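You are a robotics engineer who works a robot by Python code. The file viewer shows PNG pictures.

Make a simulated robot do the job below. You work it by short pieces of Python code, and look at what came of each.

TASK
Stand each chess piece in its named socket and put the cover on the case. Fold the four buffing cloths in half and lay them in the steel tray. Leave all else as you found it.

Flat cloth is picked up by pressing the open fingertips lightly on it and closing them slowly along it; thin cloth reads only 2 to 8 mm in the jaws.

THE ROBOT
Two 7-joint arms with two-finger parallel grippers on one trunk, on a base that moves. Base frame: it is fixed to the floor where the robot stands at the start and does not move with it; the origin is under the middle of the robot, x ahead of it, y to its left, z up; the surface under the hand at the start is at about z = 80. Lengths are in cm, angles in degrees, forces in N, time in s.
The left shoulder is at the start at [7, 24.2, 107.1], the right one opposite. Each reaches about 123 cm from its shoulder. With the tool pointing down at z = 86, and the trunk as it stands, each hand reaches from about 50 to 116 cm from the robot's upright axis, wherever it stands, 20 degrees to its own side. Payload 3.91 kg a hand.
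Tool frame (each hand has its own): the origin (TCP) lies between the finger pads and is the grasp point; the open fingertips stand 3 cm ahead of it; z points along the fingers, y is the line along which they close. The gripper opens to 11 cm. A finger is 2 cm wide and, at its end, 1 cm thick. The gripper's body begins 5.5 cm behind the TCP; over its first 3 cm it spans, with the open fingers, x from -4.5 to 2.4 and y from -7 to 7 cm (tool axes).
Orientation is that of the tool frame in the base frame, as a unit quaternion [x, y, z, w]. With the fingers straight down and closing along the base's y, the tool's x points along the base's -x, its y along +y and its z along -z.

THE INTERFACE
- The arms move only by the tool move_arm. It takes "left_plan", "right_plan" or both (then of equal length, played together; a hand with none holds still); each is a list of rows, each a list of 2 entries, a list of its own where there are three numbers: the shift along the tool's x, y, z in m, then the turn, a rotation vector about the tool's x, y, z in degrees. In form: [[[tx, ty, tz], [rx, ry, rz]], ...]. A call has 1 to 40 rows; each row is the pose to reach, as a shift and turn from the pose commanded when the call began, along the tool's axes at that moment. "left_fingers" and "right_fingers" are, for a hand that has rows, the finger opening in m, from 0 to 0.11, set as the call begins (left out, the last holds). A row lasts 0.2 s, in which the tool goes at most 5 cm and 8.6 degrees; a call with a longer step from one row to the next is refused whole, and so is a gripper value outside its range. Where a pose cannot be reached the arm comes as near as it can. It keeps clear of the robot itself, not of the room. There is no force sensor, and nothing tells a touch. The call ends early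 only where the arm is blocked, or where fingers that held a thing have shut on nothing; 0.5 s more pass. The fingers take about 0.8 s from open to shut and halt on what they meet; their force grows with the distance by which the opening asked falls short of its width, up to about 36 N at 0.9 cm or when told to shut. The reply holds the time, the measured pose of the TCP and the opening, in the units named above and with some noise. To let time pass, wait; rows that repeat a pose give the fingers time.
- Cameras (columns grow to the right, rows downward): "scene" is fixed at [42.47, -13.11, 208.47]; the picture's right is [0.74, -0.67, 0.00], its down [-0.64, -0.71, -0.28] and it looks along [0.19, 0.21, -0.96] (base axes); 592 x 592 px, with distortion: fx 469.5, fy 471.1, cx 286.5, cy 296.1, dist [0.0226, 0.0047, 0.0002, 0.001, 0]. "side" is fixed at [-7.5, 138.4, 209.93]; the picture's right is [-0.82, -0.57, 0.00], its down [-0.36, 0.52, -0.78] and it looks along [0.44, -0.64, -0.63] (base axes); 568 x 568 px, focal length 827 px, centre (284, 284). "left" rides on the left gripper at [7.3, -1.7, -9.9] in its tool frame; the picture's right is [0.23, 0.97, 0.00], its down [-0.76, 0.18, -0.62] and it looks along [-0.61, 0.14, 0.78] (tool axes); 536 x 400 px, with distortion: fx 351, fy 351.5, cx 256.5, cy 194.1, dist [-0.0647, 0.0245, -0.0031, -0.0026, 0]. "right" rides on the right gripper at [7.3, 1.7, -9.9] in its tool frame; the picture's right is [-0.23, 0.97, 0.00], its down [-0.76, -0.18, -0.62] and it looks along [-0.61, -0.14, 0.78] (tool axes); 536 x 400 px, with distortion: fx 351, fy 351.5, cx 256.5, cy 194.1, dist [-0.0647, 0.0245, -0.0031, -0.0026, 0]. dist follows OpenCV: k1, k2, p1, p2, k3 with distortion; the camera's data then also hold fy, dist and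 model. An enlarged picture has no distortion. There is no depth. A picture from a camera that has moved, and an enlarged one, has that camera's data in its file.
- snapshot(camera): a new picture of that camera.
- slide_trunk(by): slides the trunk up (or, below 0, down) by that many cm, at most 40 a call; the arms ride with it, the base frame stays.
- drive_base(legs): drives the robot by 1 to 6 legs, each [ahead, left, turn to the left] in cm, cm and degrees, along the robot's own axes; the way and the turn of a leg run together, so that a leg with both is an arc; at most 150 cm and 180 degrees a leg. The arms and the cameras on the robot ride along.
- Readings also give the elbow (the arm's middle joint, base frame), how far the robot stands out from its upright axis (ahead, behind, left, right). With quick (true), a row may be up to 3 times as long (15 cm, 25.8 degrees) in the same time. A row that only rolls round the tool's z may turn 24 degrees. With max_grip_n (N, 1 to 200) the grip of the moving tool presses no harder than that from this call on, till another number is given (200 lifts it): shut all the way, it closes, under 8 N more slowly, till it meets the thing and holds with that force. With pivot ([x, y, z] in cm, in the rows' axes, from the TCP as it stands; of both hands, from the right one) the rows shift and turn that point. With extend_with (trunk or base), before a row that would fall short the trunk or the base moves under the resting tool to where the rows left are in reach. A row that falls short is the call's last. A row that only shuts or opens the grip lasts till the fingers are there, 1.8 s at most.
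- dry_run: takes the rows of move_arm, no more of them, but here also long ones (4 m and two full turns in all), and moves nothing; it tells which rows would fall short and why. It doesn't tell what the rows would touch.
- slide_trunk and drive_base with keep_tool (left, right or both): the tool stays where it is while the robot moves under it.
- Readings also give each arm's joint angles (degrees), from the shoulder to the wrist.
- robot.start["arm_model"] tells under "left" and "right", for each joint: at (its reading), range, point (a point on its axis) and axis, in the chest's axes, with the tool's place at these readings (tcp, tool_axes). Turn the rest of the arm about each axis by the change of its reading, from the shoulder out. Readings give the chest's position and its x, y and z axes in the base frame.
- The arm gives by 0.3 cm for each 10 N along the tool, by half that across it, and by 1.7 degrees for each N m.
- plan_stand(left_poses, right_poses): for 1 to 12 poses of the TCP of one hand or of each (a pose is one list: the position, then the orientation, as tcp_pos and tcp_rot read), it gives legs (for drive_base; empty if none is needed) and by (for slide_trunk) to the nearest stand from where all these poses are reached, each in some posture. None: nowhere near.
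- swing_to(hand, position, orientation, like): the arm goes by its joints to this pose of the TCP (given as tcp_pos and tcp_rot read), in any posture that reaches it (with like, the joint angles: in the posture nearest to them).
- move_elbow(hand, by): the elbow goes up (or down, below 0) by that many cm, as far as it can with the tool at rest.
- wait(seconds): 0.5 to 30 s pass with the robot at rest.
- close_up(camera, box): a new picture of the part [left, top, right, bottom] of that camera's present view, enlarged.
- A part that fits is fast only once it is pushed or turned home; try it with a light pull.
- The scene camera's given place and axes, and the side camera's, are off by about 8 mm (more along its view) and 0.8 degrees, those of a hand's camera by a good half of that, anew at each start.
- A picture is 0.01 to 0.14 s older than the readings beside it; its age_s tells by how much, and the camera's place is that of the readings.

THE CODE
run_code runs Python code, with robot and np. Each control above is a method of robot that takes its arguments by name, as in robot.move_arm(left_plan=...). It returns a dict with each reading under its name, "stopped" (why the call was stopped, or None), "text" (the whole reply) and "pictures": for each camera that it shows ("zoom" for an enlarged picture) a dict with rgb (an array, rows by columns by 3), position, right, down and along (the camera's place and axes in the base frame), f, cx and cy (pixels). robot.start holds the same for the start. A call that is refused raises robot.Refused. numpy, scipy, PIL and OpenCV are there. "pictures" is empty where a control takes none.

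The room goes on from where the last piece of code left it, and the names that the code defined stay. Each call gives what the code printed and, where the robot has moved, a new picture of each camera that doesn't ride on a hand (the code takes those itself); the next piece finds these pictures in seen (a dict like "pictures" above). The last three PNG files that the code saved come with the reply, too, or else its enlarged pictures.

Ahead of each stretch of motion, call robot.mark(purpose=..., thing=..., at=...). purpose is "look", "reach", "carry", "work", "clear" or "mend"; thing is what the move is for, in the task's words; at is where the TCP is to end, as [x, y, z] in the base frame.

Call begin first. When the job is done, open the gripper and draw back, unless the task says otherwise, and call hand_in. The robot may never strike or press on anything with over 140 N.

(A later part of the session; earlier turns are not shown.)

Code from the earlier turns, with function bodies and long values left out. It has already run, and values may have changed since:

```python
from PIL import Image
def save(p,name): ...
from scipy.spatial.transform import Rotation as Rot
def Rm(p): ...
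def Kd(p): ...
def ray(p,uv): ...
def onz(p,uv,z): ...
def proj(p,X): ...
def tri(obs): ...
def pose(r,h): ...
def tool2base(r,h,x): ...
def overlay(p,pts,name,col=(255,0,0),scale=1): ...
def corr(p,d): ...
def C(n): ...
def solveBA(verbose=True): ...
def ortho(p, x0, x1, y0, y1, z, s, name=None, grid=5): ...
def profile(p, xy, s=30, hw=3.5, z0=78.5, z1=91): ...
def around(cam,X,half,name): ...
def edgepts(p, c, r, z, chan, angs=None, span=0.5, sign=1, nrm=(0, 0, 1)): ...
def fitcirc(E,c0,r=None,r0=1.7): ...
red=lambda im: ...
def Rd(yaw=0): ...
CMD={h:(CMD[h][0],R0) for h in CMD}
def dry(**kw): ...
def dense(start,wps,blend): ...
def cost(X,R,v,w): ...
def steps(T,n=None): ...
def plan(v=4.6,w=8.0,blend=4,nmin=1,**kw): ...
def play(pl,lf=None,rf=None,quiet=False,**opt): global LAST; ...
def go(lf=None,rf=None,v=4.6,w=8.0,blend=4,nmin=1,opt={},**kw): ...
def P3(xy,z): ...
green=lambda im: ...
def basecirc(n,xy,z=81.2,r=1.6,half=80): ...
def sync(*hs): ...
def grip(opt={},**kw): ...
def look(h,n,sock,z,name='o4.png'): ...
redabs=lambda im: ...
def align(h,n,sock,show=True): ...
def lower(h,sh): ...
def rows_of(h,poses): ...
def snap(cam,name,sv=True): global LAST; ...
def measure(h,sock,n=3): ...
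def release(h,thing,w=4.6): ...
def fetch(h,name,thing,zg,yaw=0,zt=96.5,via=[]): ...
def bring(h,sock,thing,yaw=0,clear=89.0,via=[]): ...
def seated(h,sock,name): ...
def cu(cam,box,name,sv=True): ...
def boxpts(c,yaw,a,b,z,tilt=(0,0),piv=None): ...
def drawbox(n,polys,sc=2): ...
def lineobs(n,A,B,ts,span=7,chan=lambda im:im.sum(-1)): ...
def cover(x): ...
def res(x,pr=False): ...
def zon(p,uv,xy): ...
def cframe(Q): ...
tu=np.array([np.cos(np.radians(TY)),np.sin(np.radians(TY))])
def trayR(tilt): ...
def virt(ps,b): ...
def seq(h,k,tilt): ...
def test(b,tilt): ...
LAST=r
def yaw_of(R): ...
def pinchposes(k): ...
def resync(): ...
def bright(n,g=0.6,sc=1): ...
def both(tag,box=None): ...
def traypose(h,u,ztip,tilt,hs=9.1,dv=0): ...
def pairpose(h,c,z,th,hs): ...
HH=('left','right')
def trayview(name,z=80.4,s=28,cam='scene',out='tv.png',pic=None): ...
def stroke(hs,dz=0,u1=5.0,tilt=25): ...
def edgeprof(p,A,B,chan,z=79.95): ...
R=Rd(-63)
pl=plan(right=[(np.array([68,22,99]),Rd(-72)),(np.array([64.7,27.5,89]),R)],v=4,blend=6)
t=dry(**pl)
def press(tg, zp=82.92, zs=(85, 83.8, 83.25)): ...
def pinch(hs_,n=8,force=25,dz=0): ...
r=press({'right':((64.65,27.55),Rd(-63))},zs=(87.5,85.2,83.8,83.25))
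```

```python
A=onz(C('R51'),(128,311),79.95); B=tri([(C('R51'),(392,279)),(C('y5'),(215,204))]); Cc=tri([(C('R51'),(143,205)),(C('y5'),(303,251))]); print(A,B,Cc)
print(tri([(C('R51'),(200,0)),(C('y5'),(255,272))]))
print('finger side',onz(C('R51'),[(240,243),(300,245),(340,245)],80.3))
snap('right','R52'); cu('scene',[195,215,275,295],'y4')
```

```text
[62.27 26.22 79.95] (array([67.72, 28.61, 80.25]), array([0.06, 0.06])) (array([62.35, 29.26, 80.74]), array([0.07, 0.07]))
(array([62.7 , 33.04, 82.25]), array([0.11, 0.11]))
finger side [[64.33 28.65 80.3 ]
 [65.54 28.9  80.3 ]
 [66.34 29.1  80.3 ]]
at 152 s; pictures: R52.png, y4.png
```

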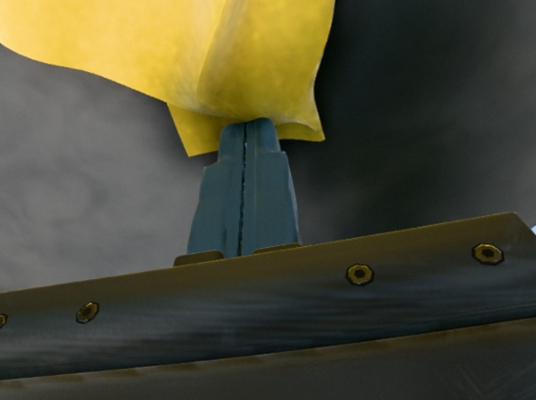

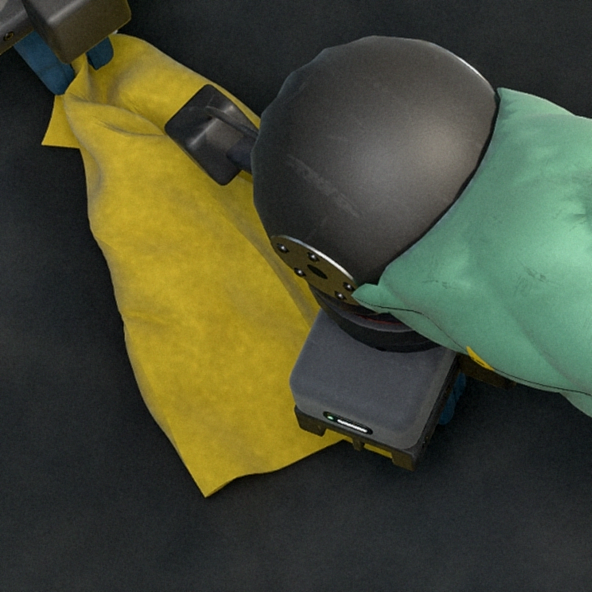

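```python
robot.mark(purpose="mend",thing="yellow buffing cloth (pinch the middle crest)",at=[62.5,31.2,83.5])
p=CMD['right'][0]
play({'right':[(p+[0,0,1.2],Rd(-63)),(p+[-0.2,0.2,3.2],Rd(-68))]})
go(right=[(np.array([62.55,31.1,87.5]),Rd(-95))],rf=4.6)
cu('right',[130,0,390,200],'R53'); cu('side',[250,320,360,440],'y5'); ortho(C('R53'),55,70,25,38,81.5,50,'o8.png',1)
```

```text
right at [64.5  27.92 86.12] err [0.05 0.17 0.  ] rot err [0.03 0.25 0.02] open 0.0 elbow [74.2, -20.2, 116.2] t 153.3
right at [62.53 31.28 87.52] err [-0.02  0.18  0.02] rot err [-0.16  0.01  0.06] open 4.63 elbow [75.2, -16.0, 117.8] t 154.8
at 155 s; pictures: scene, side, R53.png, y5.png, o8.png
```

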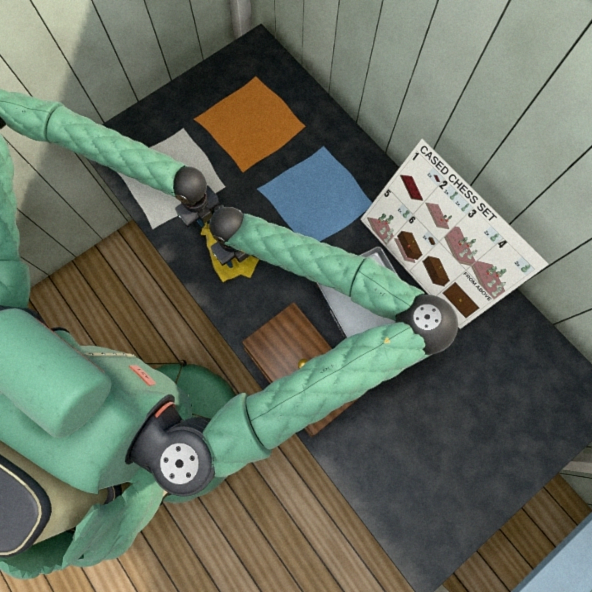

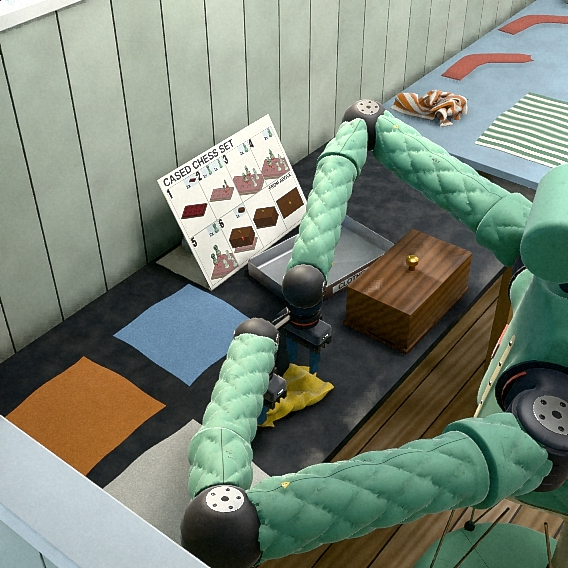

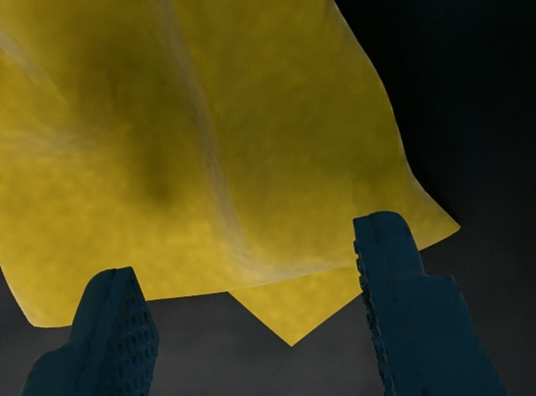

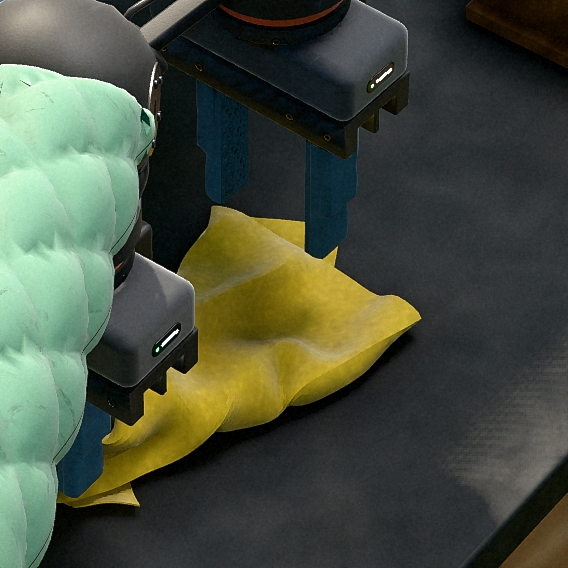

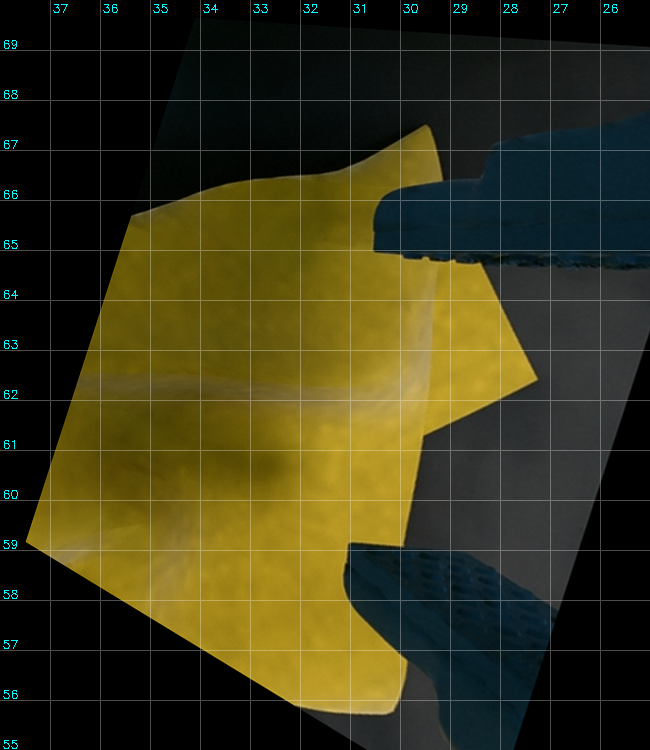

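```python
R=Rd(-93)
play({'right':[(np.array([62.0,31.3,z]),R) for z in(86.3,84.7,83.8,83.45)]})
grip(right=0,opt=dict(max_grip_n=25))
cu('right',[130,0,390,200],'R54'); cu('side',[250,320,360,440],'y5')
```

```text
right at [62.04 31.48 83.41] err [ 0.04  0.18 -0.04] rot err [-0.32  0.01  0.25] open 4.63 elbow [75.8, -15.0, 115.7] t 155.8
right at [62.01 31.54 83.43] err [ 0.01  0.24 -0.02] rot err [-0.32  0.01  0.25] open 0.18 elbow [75.8, -14.9, 115.7] t 157.7
at 158 s; pictures: scene, side, R54.png, y5.png
```

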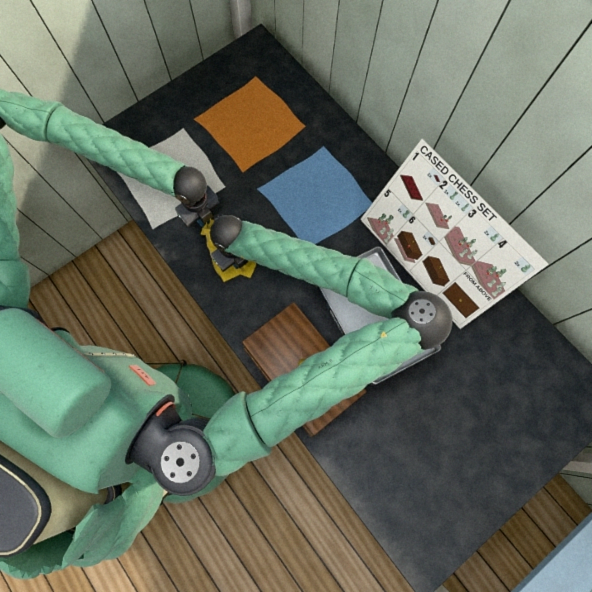

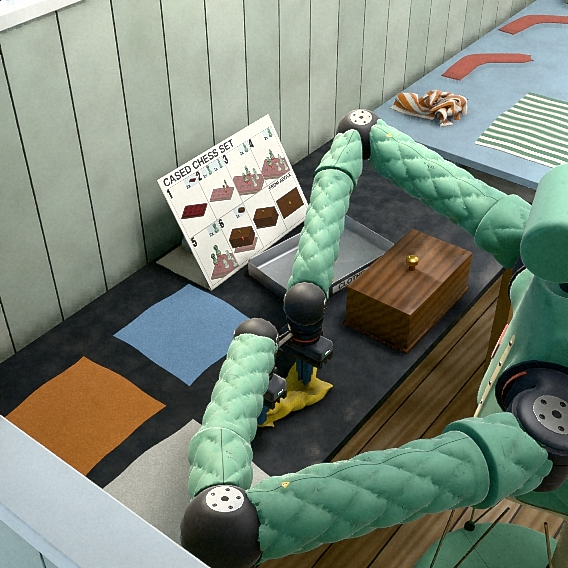

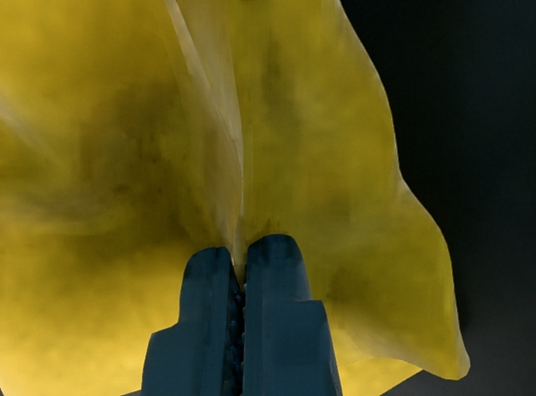

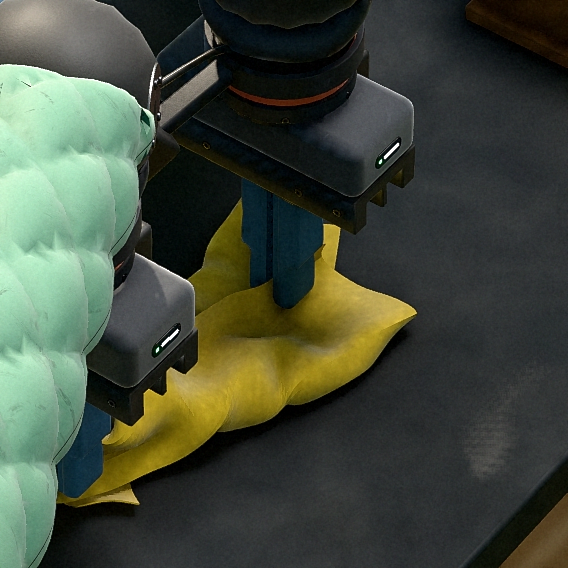

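```python
robot.mark(purpose="work",thing="yellow buffing cloth: fold by lifting its centre line",at=[66,26,101])
go(left=[(np.array([63,46.5,92]),Rd(-92.5)),(np.array([67,44.2,101.5]),Rd(-93))],right=[(np.array([62.1,29.3,91.5]),Rd(-93)),(np.array([66,26,101.5]),Rd(-93))],v=2.6)
both('55'); cu('scene',[190,180,310,300],'y2'); cu('side',[220,250,380,410],'y3')
```

```text
left at [ 66.89  44.39 101.5 ] err [-0.11  0.19  0.  ] rot err [-0.17 -0.32 -0.08] open 0.73 elbow [37.7, 85.5, 123.6] t 160.9
right at [ 66.08  26.17 101.44] err [ 0.08  0.17 -0.06] rot err [-0.32  0.01  0.25] open 0.21 elbow [70.9, -23.7, 123.7] t 160.9
at 161 s; pictures: scene, side, hands.png, y2.png, y3.png
```

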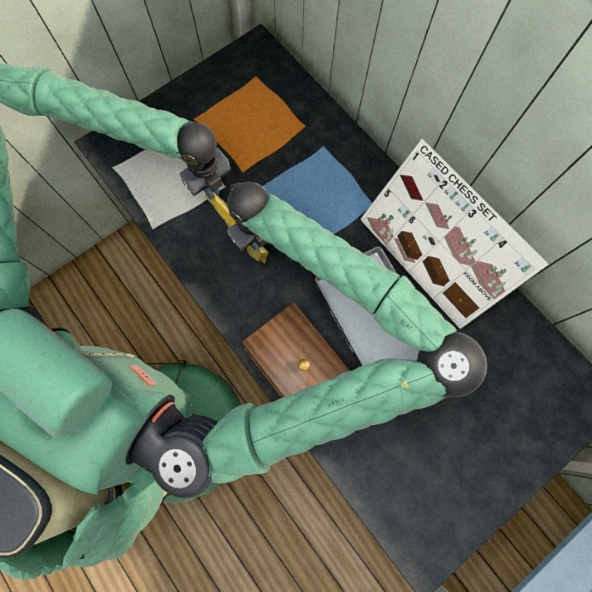

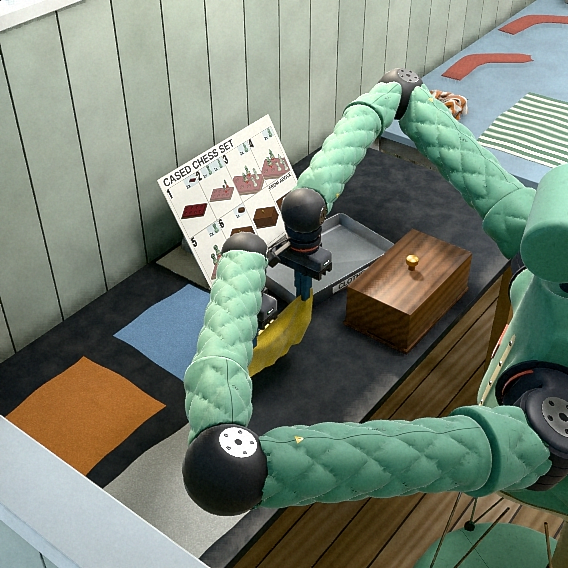

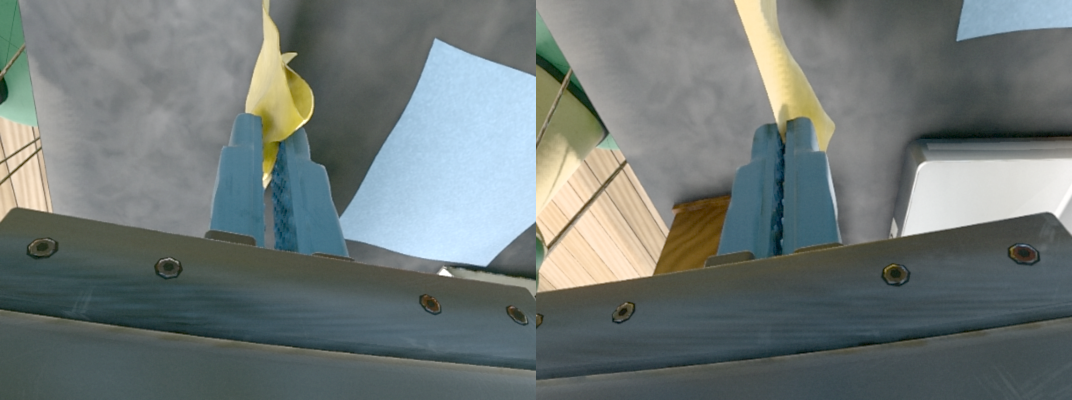

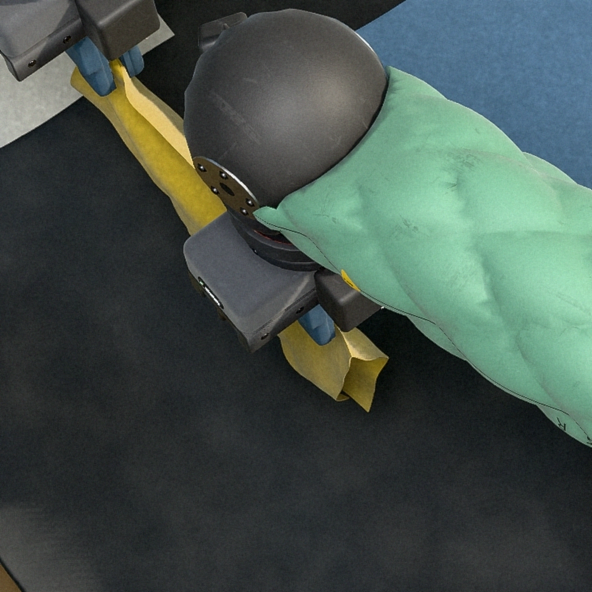

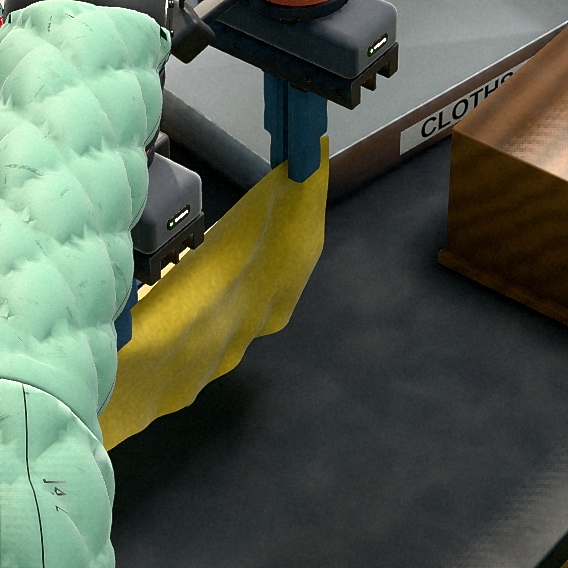

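```python
cu('scene',[238,235,288,285],'y4'); cu('side',[250,285,330,365],'y5')
for uv in[(325,245),(287,328),(255,338),(192,403),(107,449)]:
    p=C('y3'); v=ray(p,uv)[0]; t=(66.0-p['position'][0])/v[0]; print(uv,p['position']+t*v)
```

```text
(325, 245) [66.   22.93 90.06]
(287, 328) [66.   27.15 86.32]
(255, 338) [66.   30.66 88.21]
(192, 403) [66.   37.3  88.11]
(107, 449) [66.   45.59 91.21]
at 161 s; pictures: y4.png, y5.png
```

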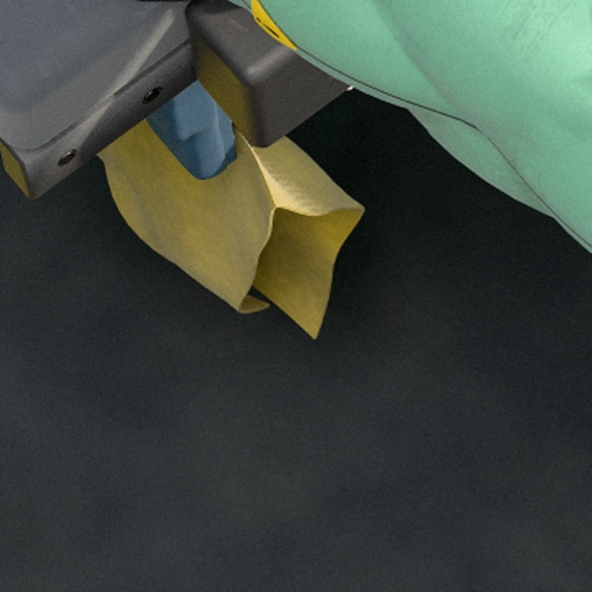

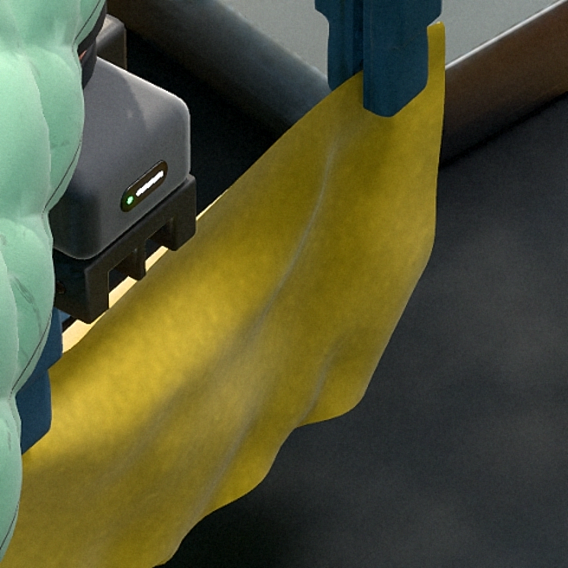

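```python
def tabpose(h,x,yc,ztip,tilt,hs,th=-3):
    v=np.array([-np.sin(np.radians(th)),np.cos(np.radians(th))]); R=Rot.from_rotvec(np.radians(tilt)*np.r_[v,0])*Rd(th-90)
    return P3(np.array([x,yc])+(hs if h=='left' else -hs)*v,ztip)-R.apply([0,0,3]),R
robot.mark(purpose="mend",thing="yellow buffing cloth (brush out a curled corner)",at=list(map(float,tabpose('right',74,34,82,35,8.9)[0])))
pl=plan(**{h:[tabpose(h,x,yc,z,t,8.9) for x,yc,z,t in((56,35,95,5),(58,35,91,12),(66,34.5,84.5,27),(70,34,82.3,33),(75,34,82,35))] for h in HH},v=2.4,blend=2)
t=dry(**pl); print(t,len(pl['left']))
if t.startswith('every'):
    play(pl); both('56'); cu('scene',[190,180,320,310],'y2'); cu('side',[220,290,380,450],'y3')
```

```text
every row is in reach 17
left at [77.11 42.82 84.49] err [-0.07  0.02  0.03] rot err [-0.06 -0.18 -0.13] open 0.75 elbow [51.5, 75.3, 113.3] t 165.8
right at [76.24 25.19 84.47] err [-0.01  0.17  0.01] rot err [ 0.15 -0.08  0.23] open 0.21 elbow [73.8, -23.4, 109.3] t 165.8
at 166 s; pictures: scene, side, hands.png, y2.png, y3.png
```

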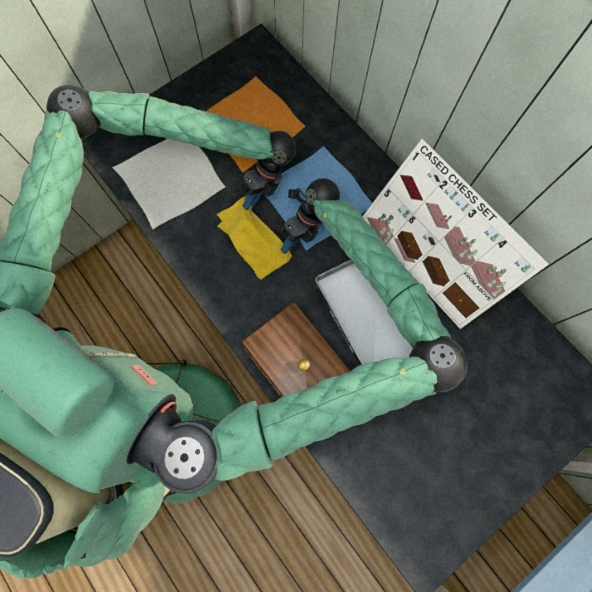

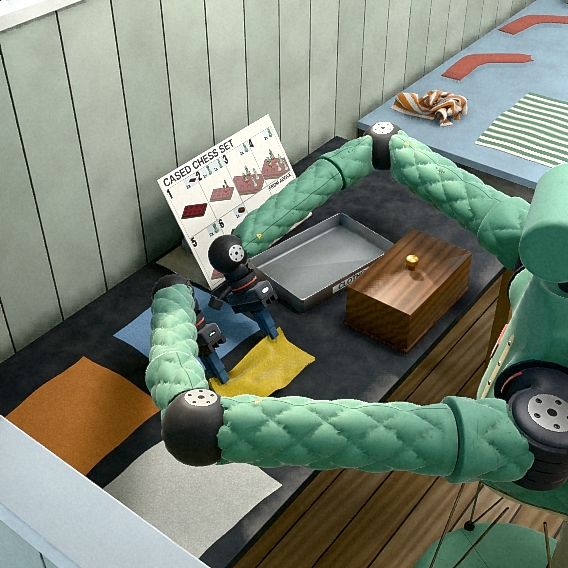

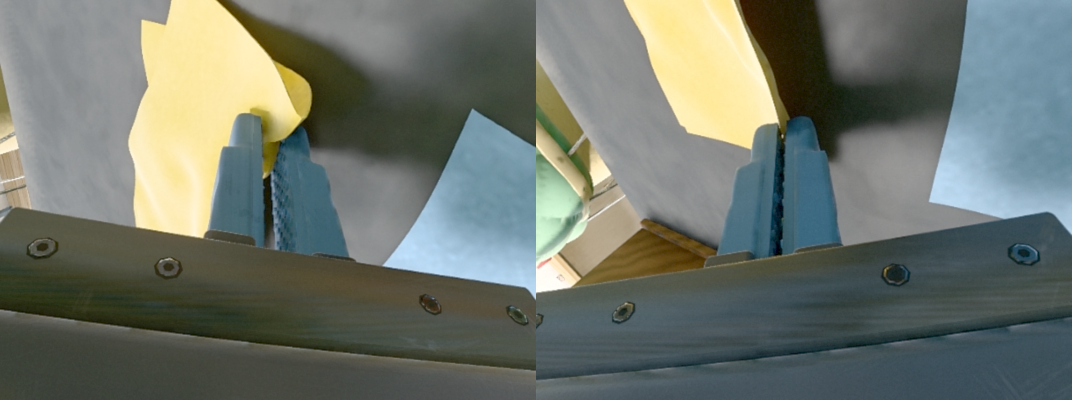

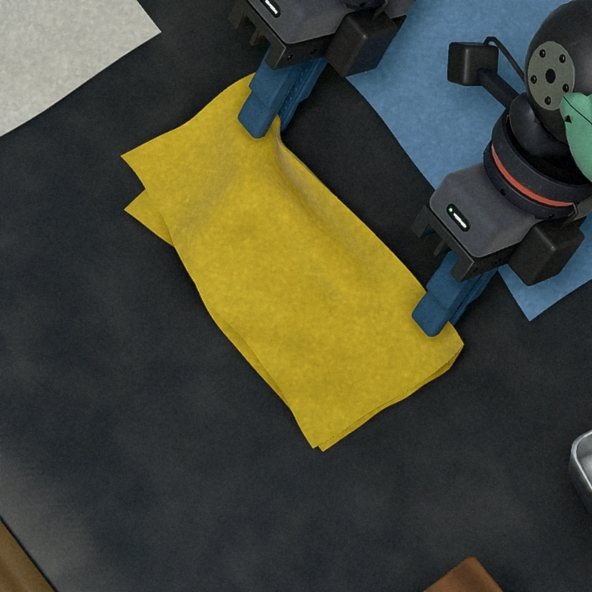

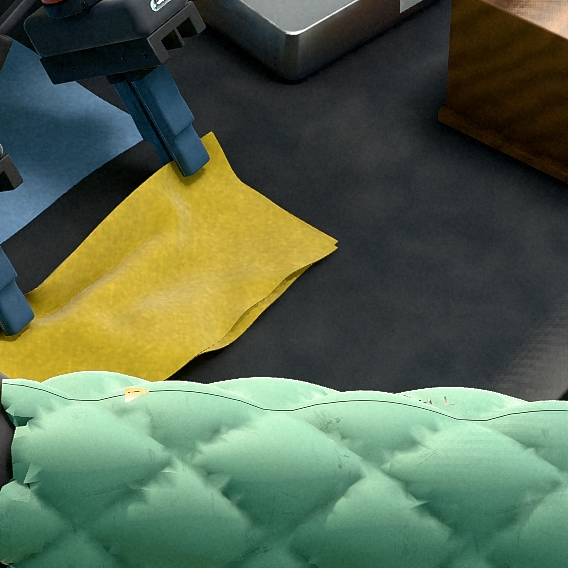

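```python
def carry_to_tray(hs,dv,first,z0=92.8):
    return plan(**{h:[w(h) for w in first]+[traypose(h,-6.3,98.6,3,hs,dv),traypose(h,-8.5,z0,6,hs,dv)] for h in HH},v=3.4,blend=[4]*(len(first)-1)+[7,3])
def stroke(hs,dv=0,dz=0,u1=5.2,tilt=28):
    return plan(**{h:[traypose(h,-7.2,91.0+dz,10,hs,dv),traypose(h,-4.8,88.7+dz,15,hs,dv),traypose(h,0.0,84.0+dz,23,hs,dv),traypose(h,2.2,82.2+dz,26,hs,dv),traypose(h,u1,81.8+dz,tilt,hs,dv)] for h in HH},v=1.8,blend=1.5)
robot.mark(purpose="carry",thing="yellow buffing cloth",at=list(map(float,traypose('right',5.2,81.8,28,8.9,-0.6)[0])))
pl=carry_to_tray(8.9,-0.6,[lambda h:tabpose(h,72,33,94,14,8.9),lambda h:tabpose(h,76,24,98.6,4,8.9,-8)])
t=dry(**pl); print(t,len(pl['left']))
if t.startswith('every'):
    play(pl); cu('side',[270,190,400,320],'y3')
    pl=stroke(8.9,-0.6); t=dry(**pl); print(t)
    if t.startswith('every'):
        play(pl); both('57'); trayview('tv4')
```

```text
every row is in reach 18
left at [74.9   5.   95.88] err [-0.24  0.19  0.1 ] rot err [ 0.02 -0.12 -0.19] open 0.73 elbow [59.8, 51.8, 122.3] t 170.7
right at [ 70.7  -12.16  95.8 ] err [0.08 0.25 0.02] rot err [-0.01  0.13  0.14] open 0.21 elbow [44.1, -53.4, 107.9] t 170.7
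every row is in reach
left at [89.33  1.34 84.6 ] err [-0.12  0.29  0.15] rot err [-0.2  -0.42 -0.  ] open 0.75 elbow [62.2, 35.7, 104.3] t 173.9
right at [ 85.06 -15.81  84.43] err [ 0.13  0.36 -0.02] rot err [-0.08 -0.35  0.14] open 0.21 elbow [53.5, -48.3, 109.4] t 173.9
at 174 s; pictures: scene, side, y3.png, hands.png, tv.png
```

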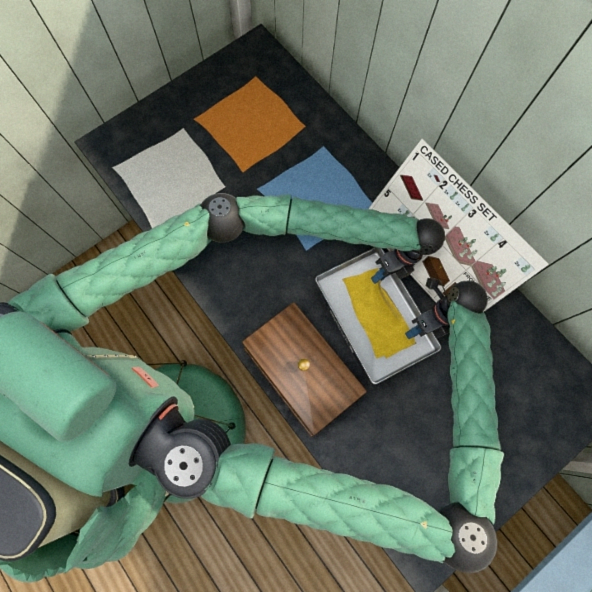

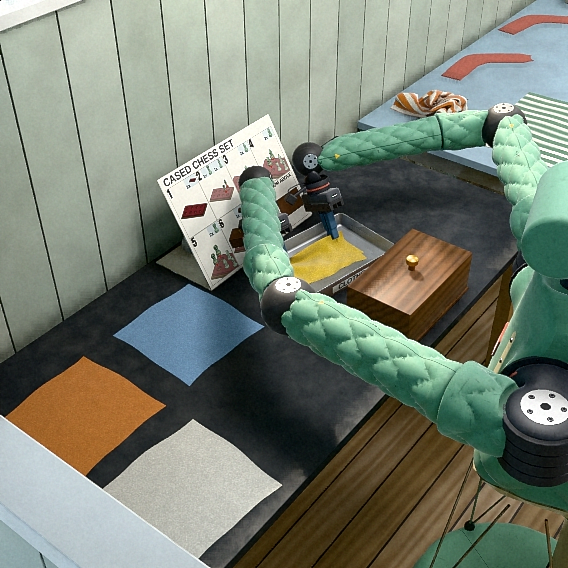

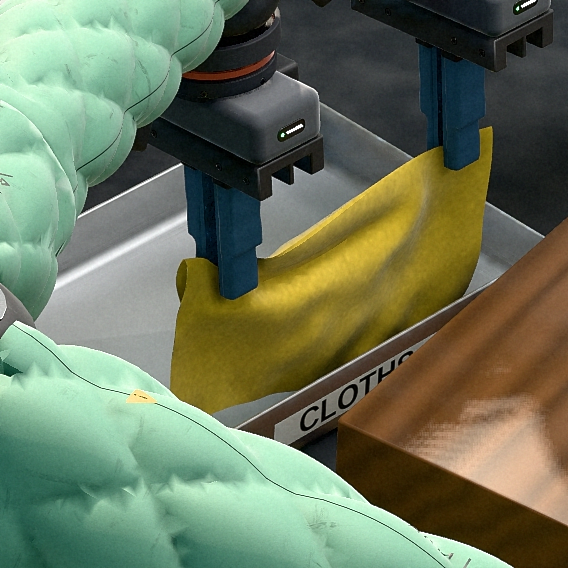

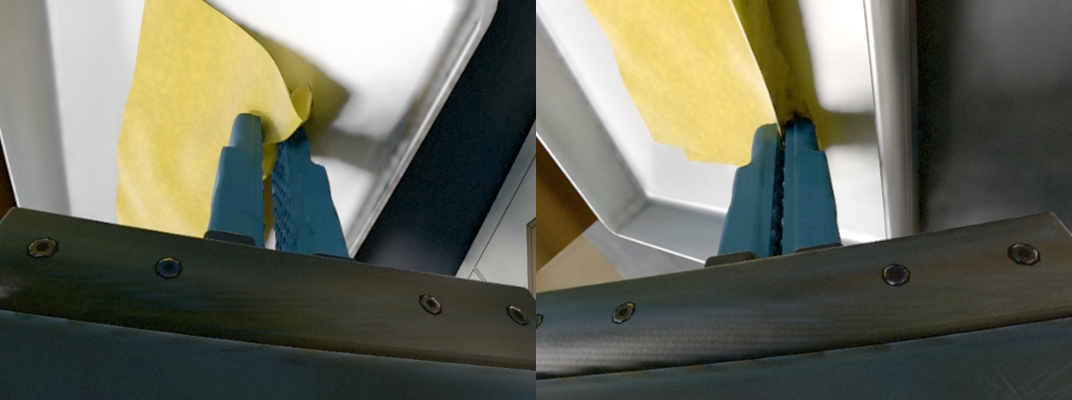

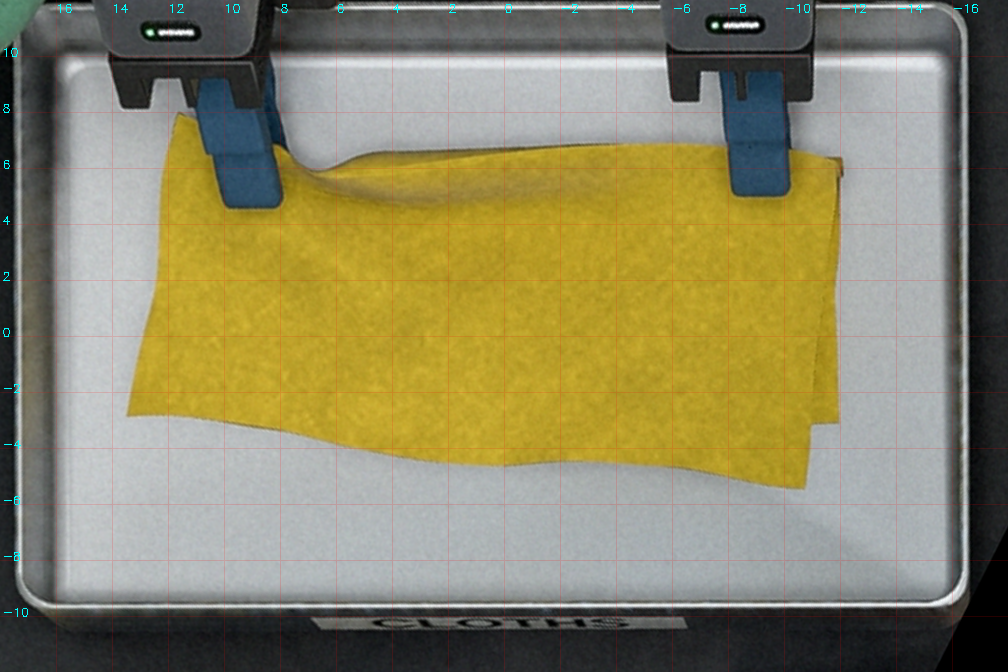

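```python
play({'right':[traypose('right',u,z,t,8.9,-0.6) for u,z,t in((5.7,82.2,27.5),(6.3,82.5,26.5),(6.7,82.6,26))]})
both('58'); trayview('tv5')
```

```text
right at [ 86.42 -16.28  85.27] err [ 0.13  0.24 -0.03] rot err [-0.11  0.14  0.05] open 0.21 elbow [53.9, -48.1, 109.6] t 175.6
at 176 s; pictures: scene, side, hands.png, tv.png
```

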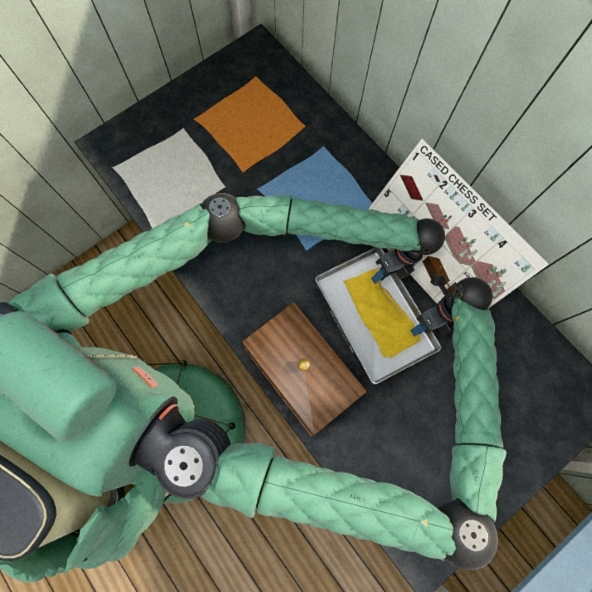

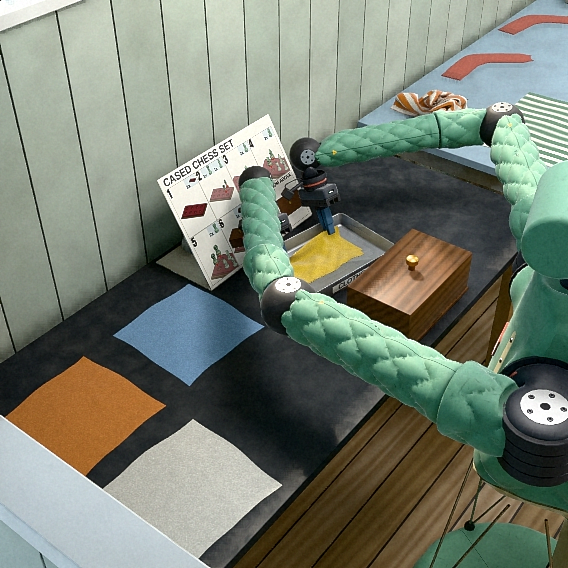

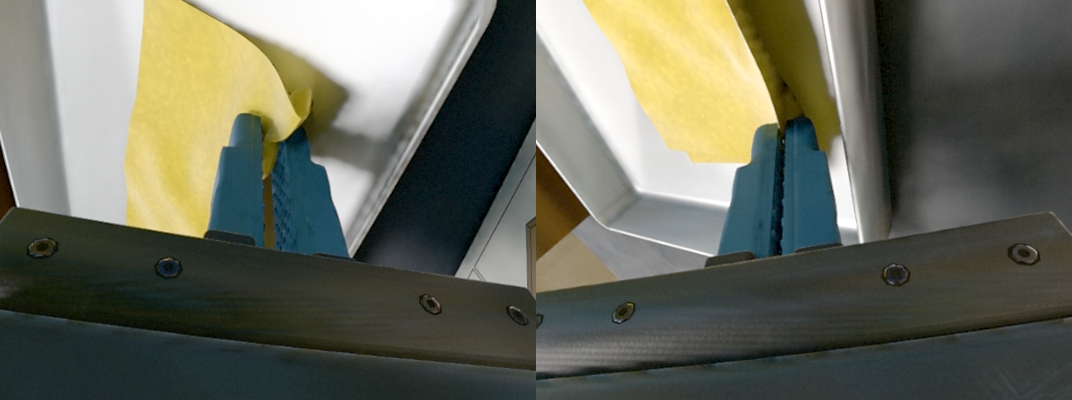

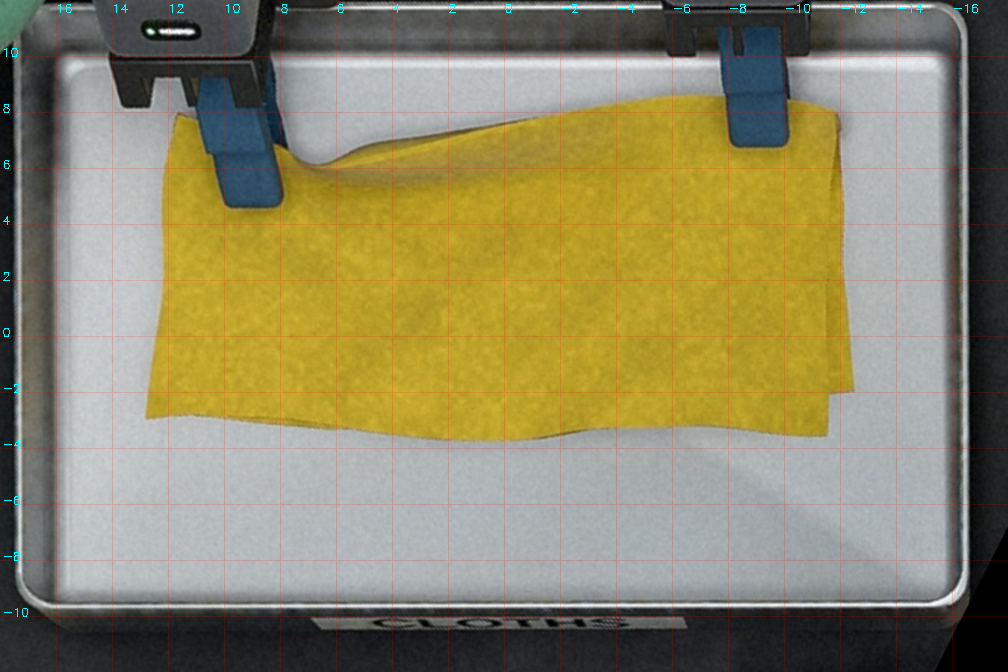

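```python
def letgo(thing,lf=2.6,rf=1.8):
    robot.mark(purpose="clear",thing=thing,at=list(map(float,CMD['right'][0]+[0,0,9])))
    grip(left=lf,right=rf)
    wp={}
    for h in HH:
        p,R=CMD[h]; p1=p-R.apply([0,0,3.5]); wp[h]=[(p1,R),(p1+np.r_[-0.5*tu,6],trayR(14))]
    go(v=2.6,blend=2,**wp)
letgo("yellow buffing cloth")
both('59'); trayview('tv6'); cu('side',[270,190,400,320],'y3')
```

```text
left at [89.23  1.26 84.74] err [-0.22  0.21  0.29] rot err [-0.18 -0.26  0.  ] open 2.55 elbow [62.2, 35.61, 104.3] t 176.2
right at [ 86.33 -16.34  85.35] err [0.04 0.18 0.05] rot err [-0.25  0.14  0.17] open 1.77 elbow [53.9, -48.1, 109.6] t 176.2
left at [89.28  1.25 84.69] err [-1.27  0.49 -8.85] rot err [ 3.46 13.35 -0.02] open 2.55 elbow [62.2, 35.61, 104.3] t 177.1
right at [ 86.91 -16.45  86.41] err [-0.38  0.34 -8.03] rot err [ 2.93 11.75  0.03] open 1.79 elbow [53.99, -48.0, 109.8] t 177.1
at 177 s; pictures: scene, side, hands.png, tv.png, y3.png
```

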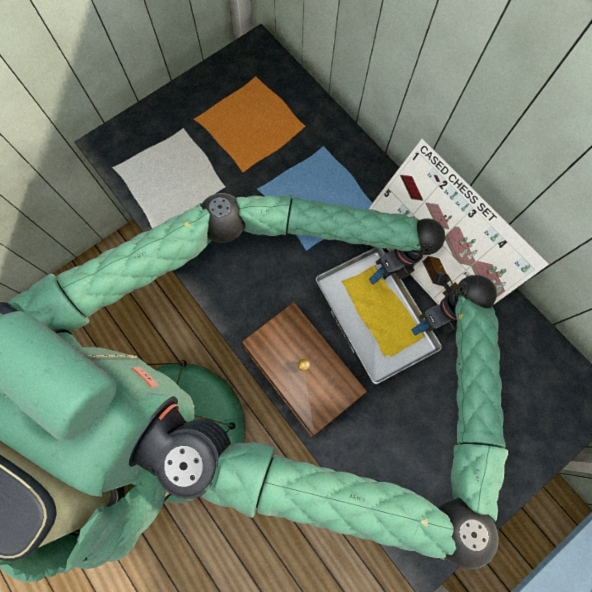

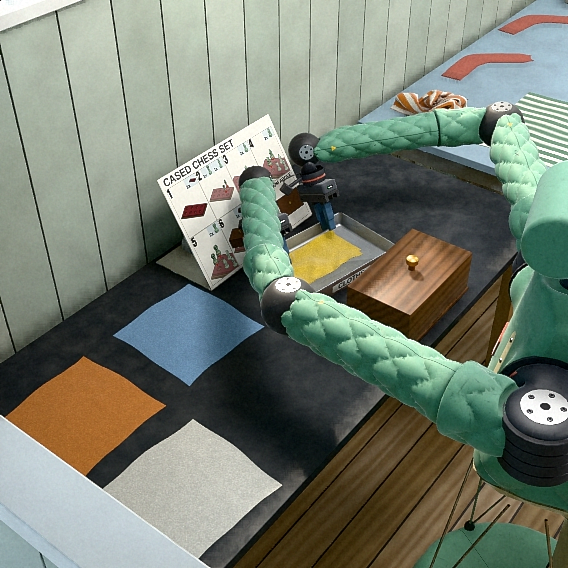

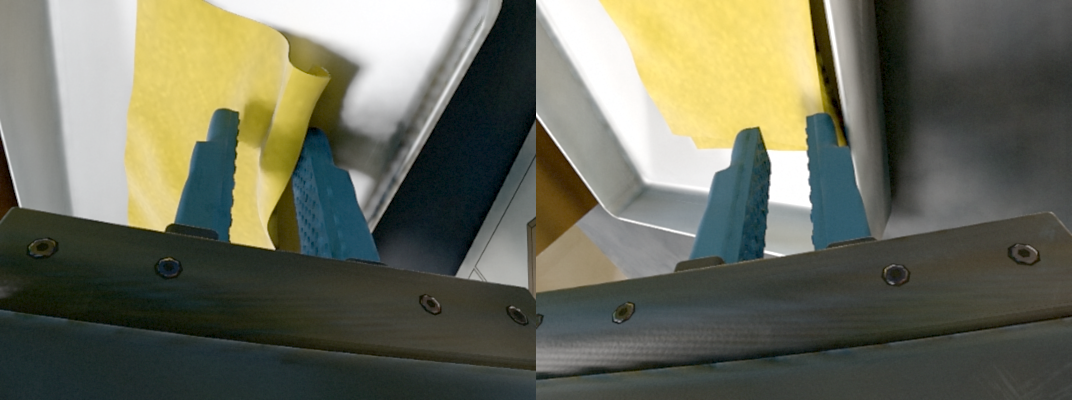

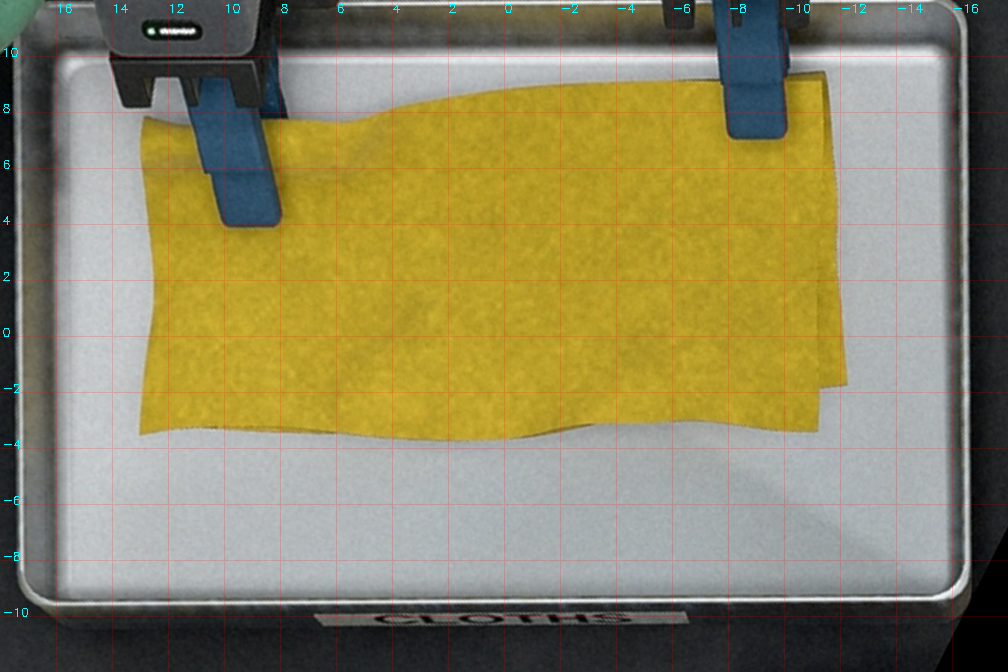

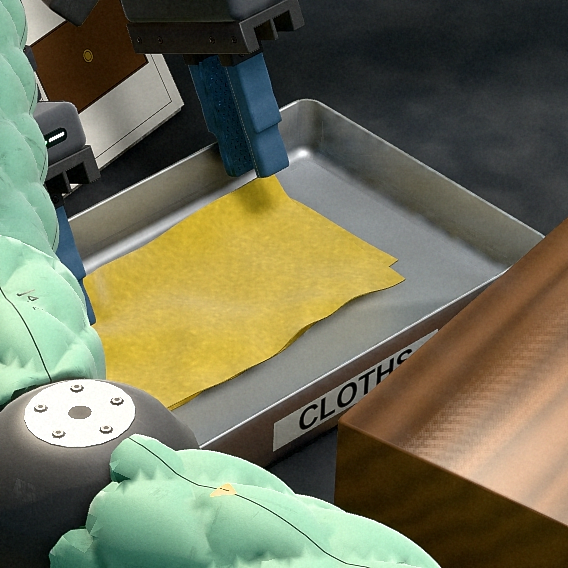

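```python
print(LAST['text']); print(LAST['stopped'])
```

```text
clock: 177.1
left_tcp_pos: [89.28, 1.25, 84.69]
left_tcp_rot: [0.769, 0.593, -0.147, -0.19]
left_opening: 2.55
left_joint angles: [86.7, -21.9, -90.7, 46.7, 104.0, -109.9, -51.5]
left_elbow: [62.2, 35.61, 104.3]
left hand out of reach, approached as far as the arm can: row 1 (row 1: joint 2 at its end (1 is at the shoulder); short by 1.3 cm and 0.0 degrees)
right_tcp_pos: [86.91, -16.45, 86.41]
right_tcp_rot: [0.771, 0.595, -0.139, -0.178]
right_opening: 1.79
right_joint angles: [104.7, 77.3, -110.0, 101.1, -67.0, 98.5, -33.7]
right_elbow: [53.99, -48.0, 109.8]
left joints allow a turn about the tool's z of: [120.0, -220.0]
right joints allow a turn about the tool's z of: [210.0, -130.0]
trunk travel left (down, up): [-51.6, 42.4]
robot x, y, heading: [9.86, 17.71, 18.1]
stands out: [85.0, 27.0, 32.0, 85.0]
chest position: [10.58, 17.24, 107.09]
chest axes: [[0.9506, 0.3104, -0.0092], [-0.3103, 0.9506, 0.0073], [0.011, -0.004, 0.9999]]
None
at 177 s; pictures: none, as the robot has not moved
```

```python
for h in HH: CMD[h]=pose(LAST,h)
wp={}
for h in HH:
    p,R=CMD[h]; tip=p+R.apply([0,0,3]); w=[]
    for dz,du,t in((2.0,0.3,22),(5.0,0,14),(10,-1,4)):
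        Q=trayR(t); w.append((tip+np.r_[du*tu,dz]-Q.apply([0,0,3]),Q))
    wp[h]=w
pl=plan(v=2.8,blend=1.5,**wp); t=dry(**pl); print(t)
if t.startswith('every'):
    play(pl); both('60'); trayview('tv7'); cu('side',[240,190,400,320],'y3')
```

```text
every row is in reach
left at [87.16  1.78 95.01] err [-0.   -0.02 -0.02] rot err [-0.04 -0.07 -0.09] open 2.55 elbow [62.6, 45.3, 111.3] t 178.8
right at [ 84.89 -16.    96.72] err [ 0.02 -0.08  0.01] rot err [-0.01  0.09  0.07] open 1.79 elbow [49.5, -50.7, 110.5] t 178.8
at 179 s; pictures: scene, side, hands.png, tv.png, y3.png
```

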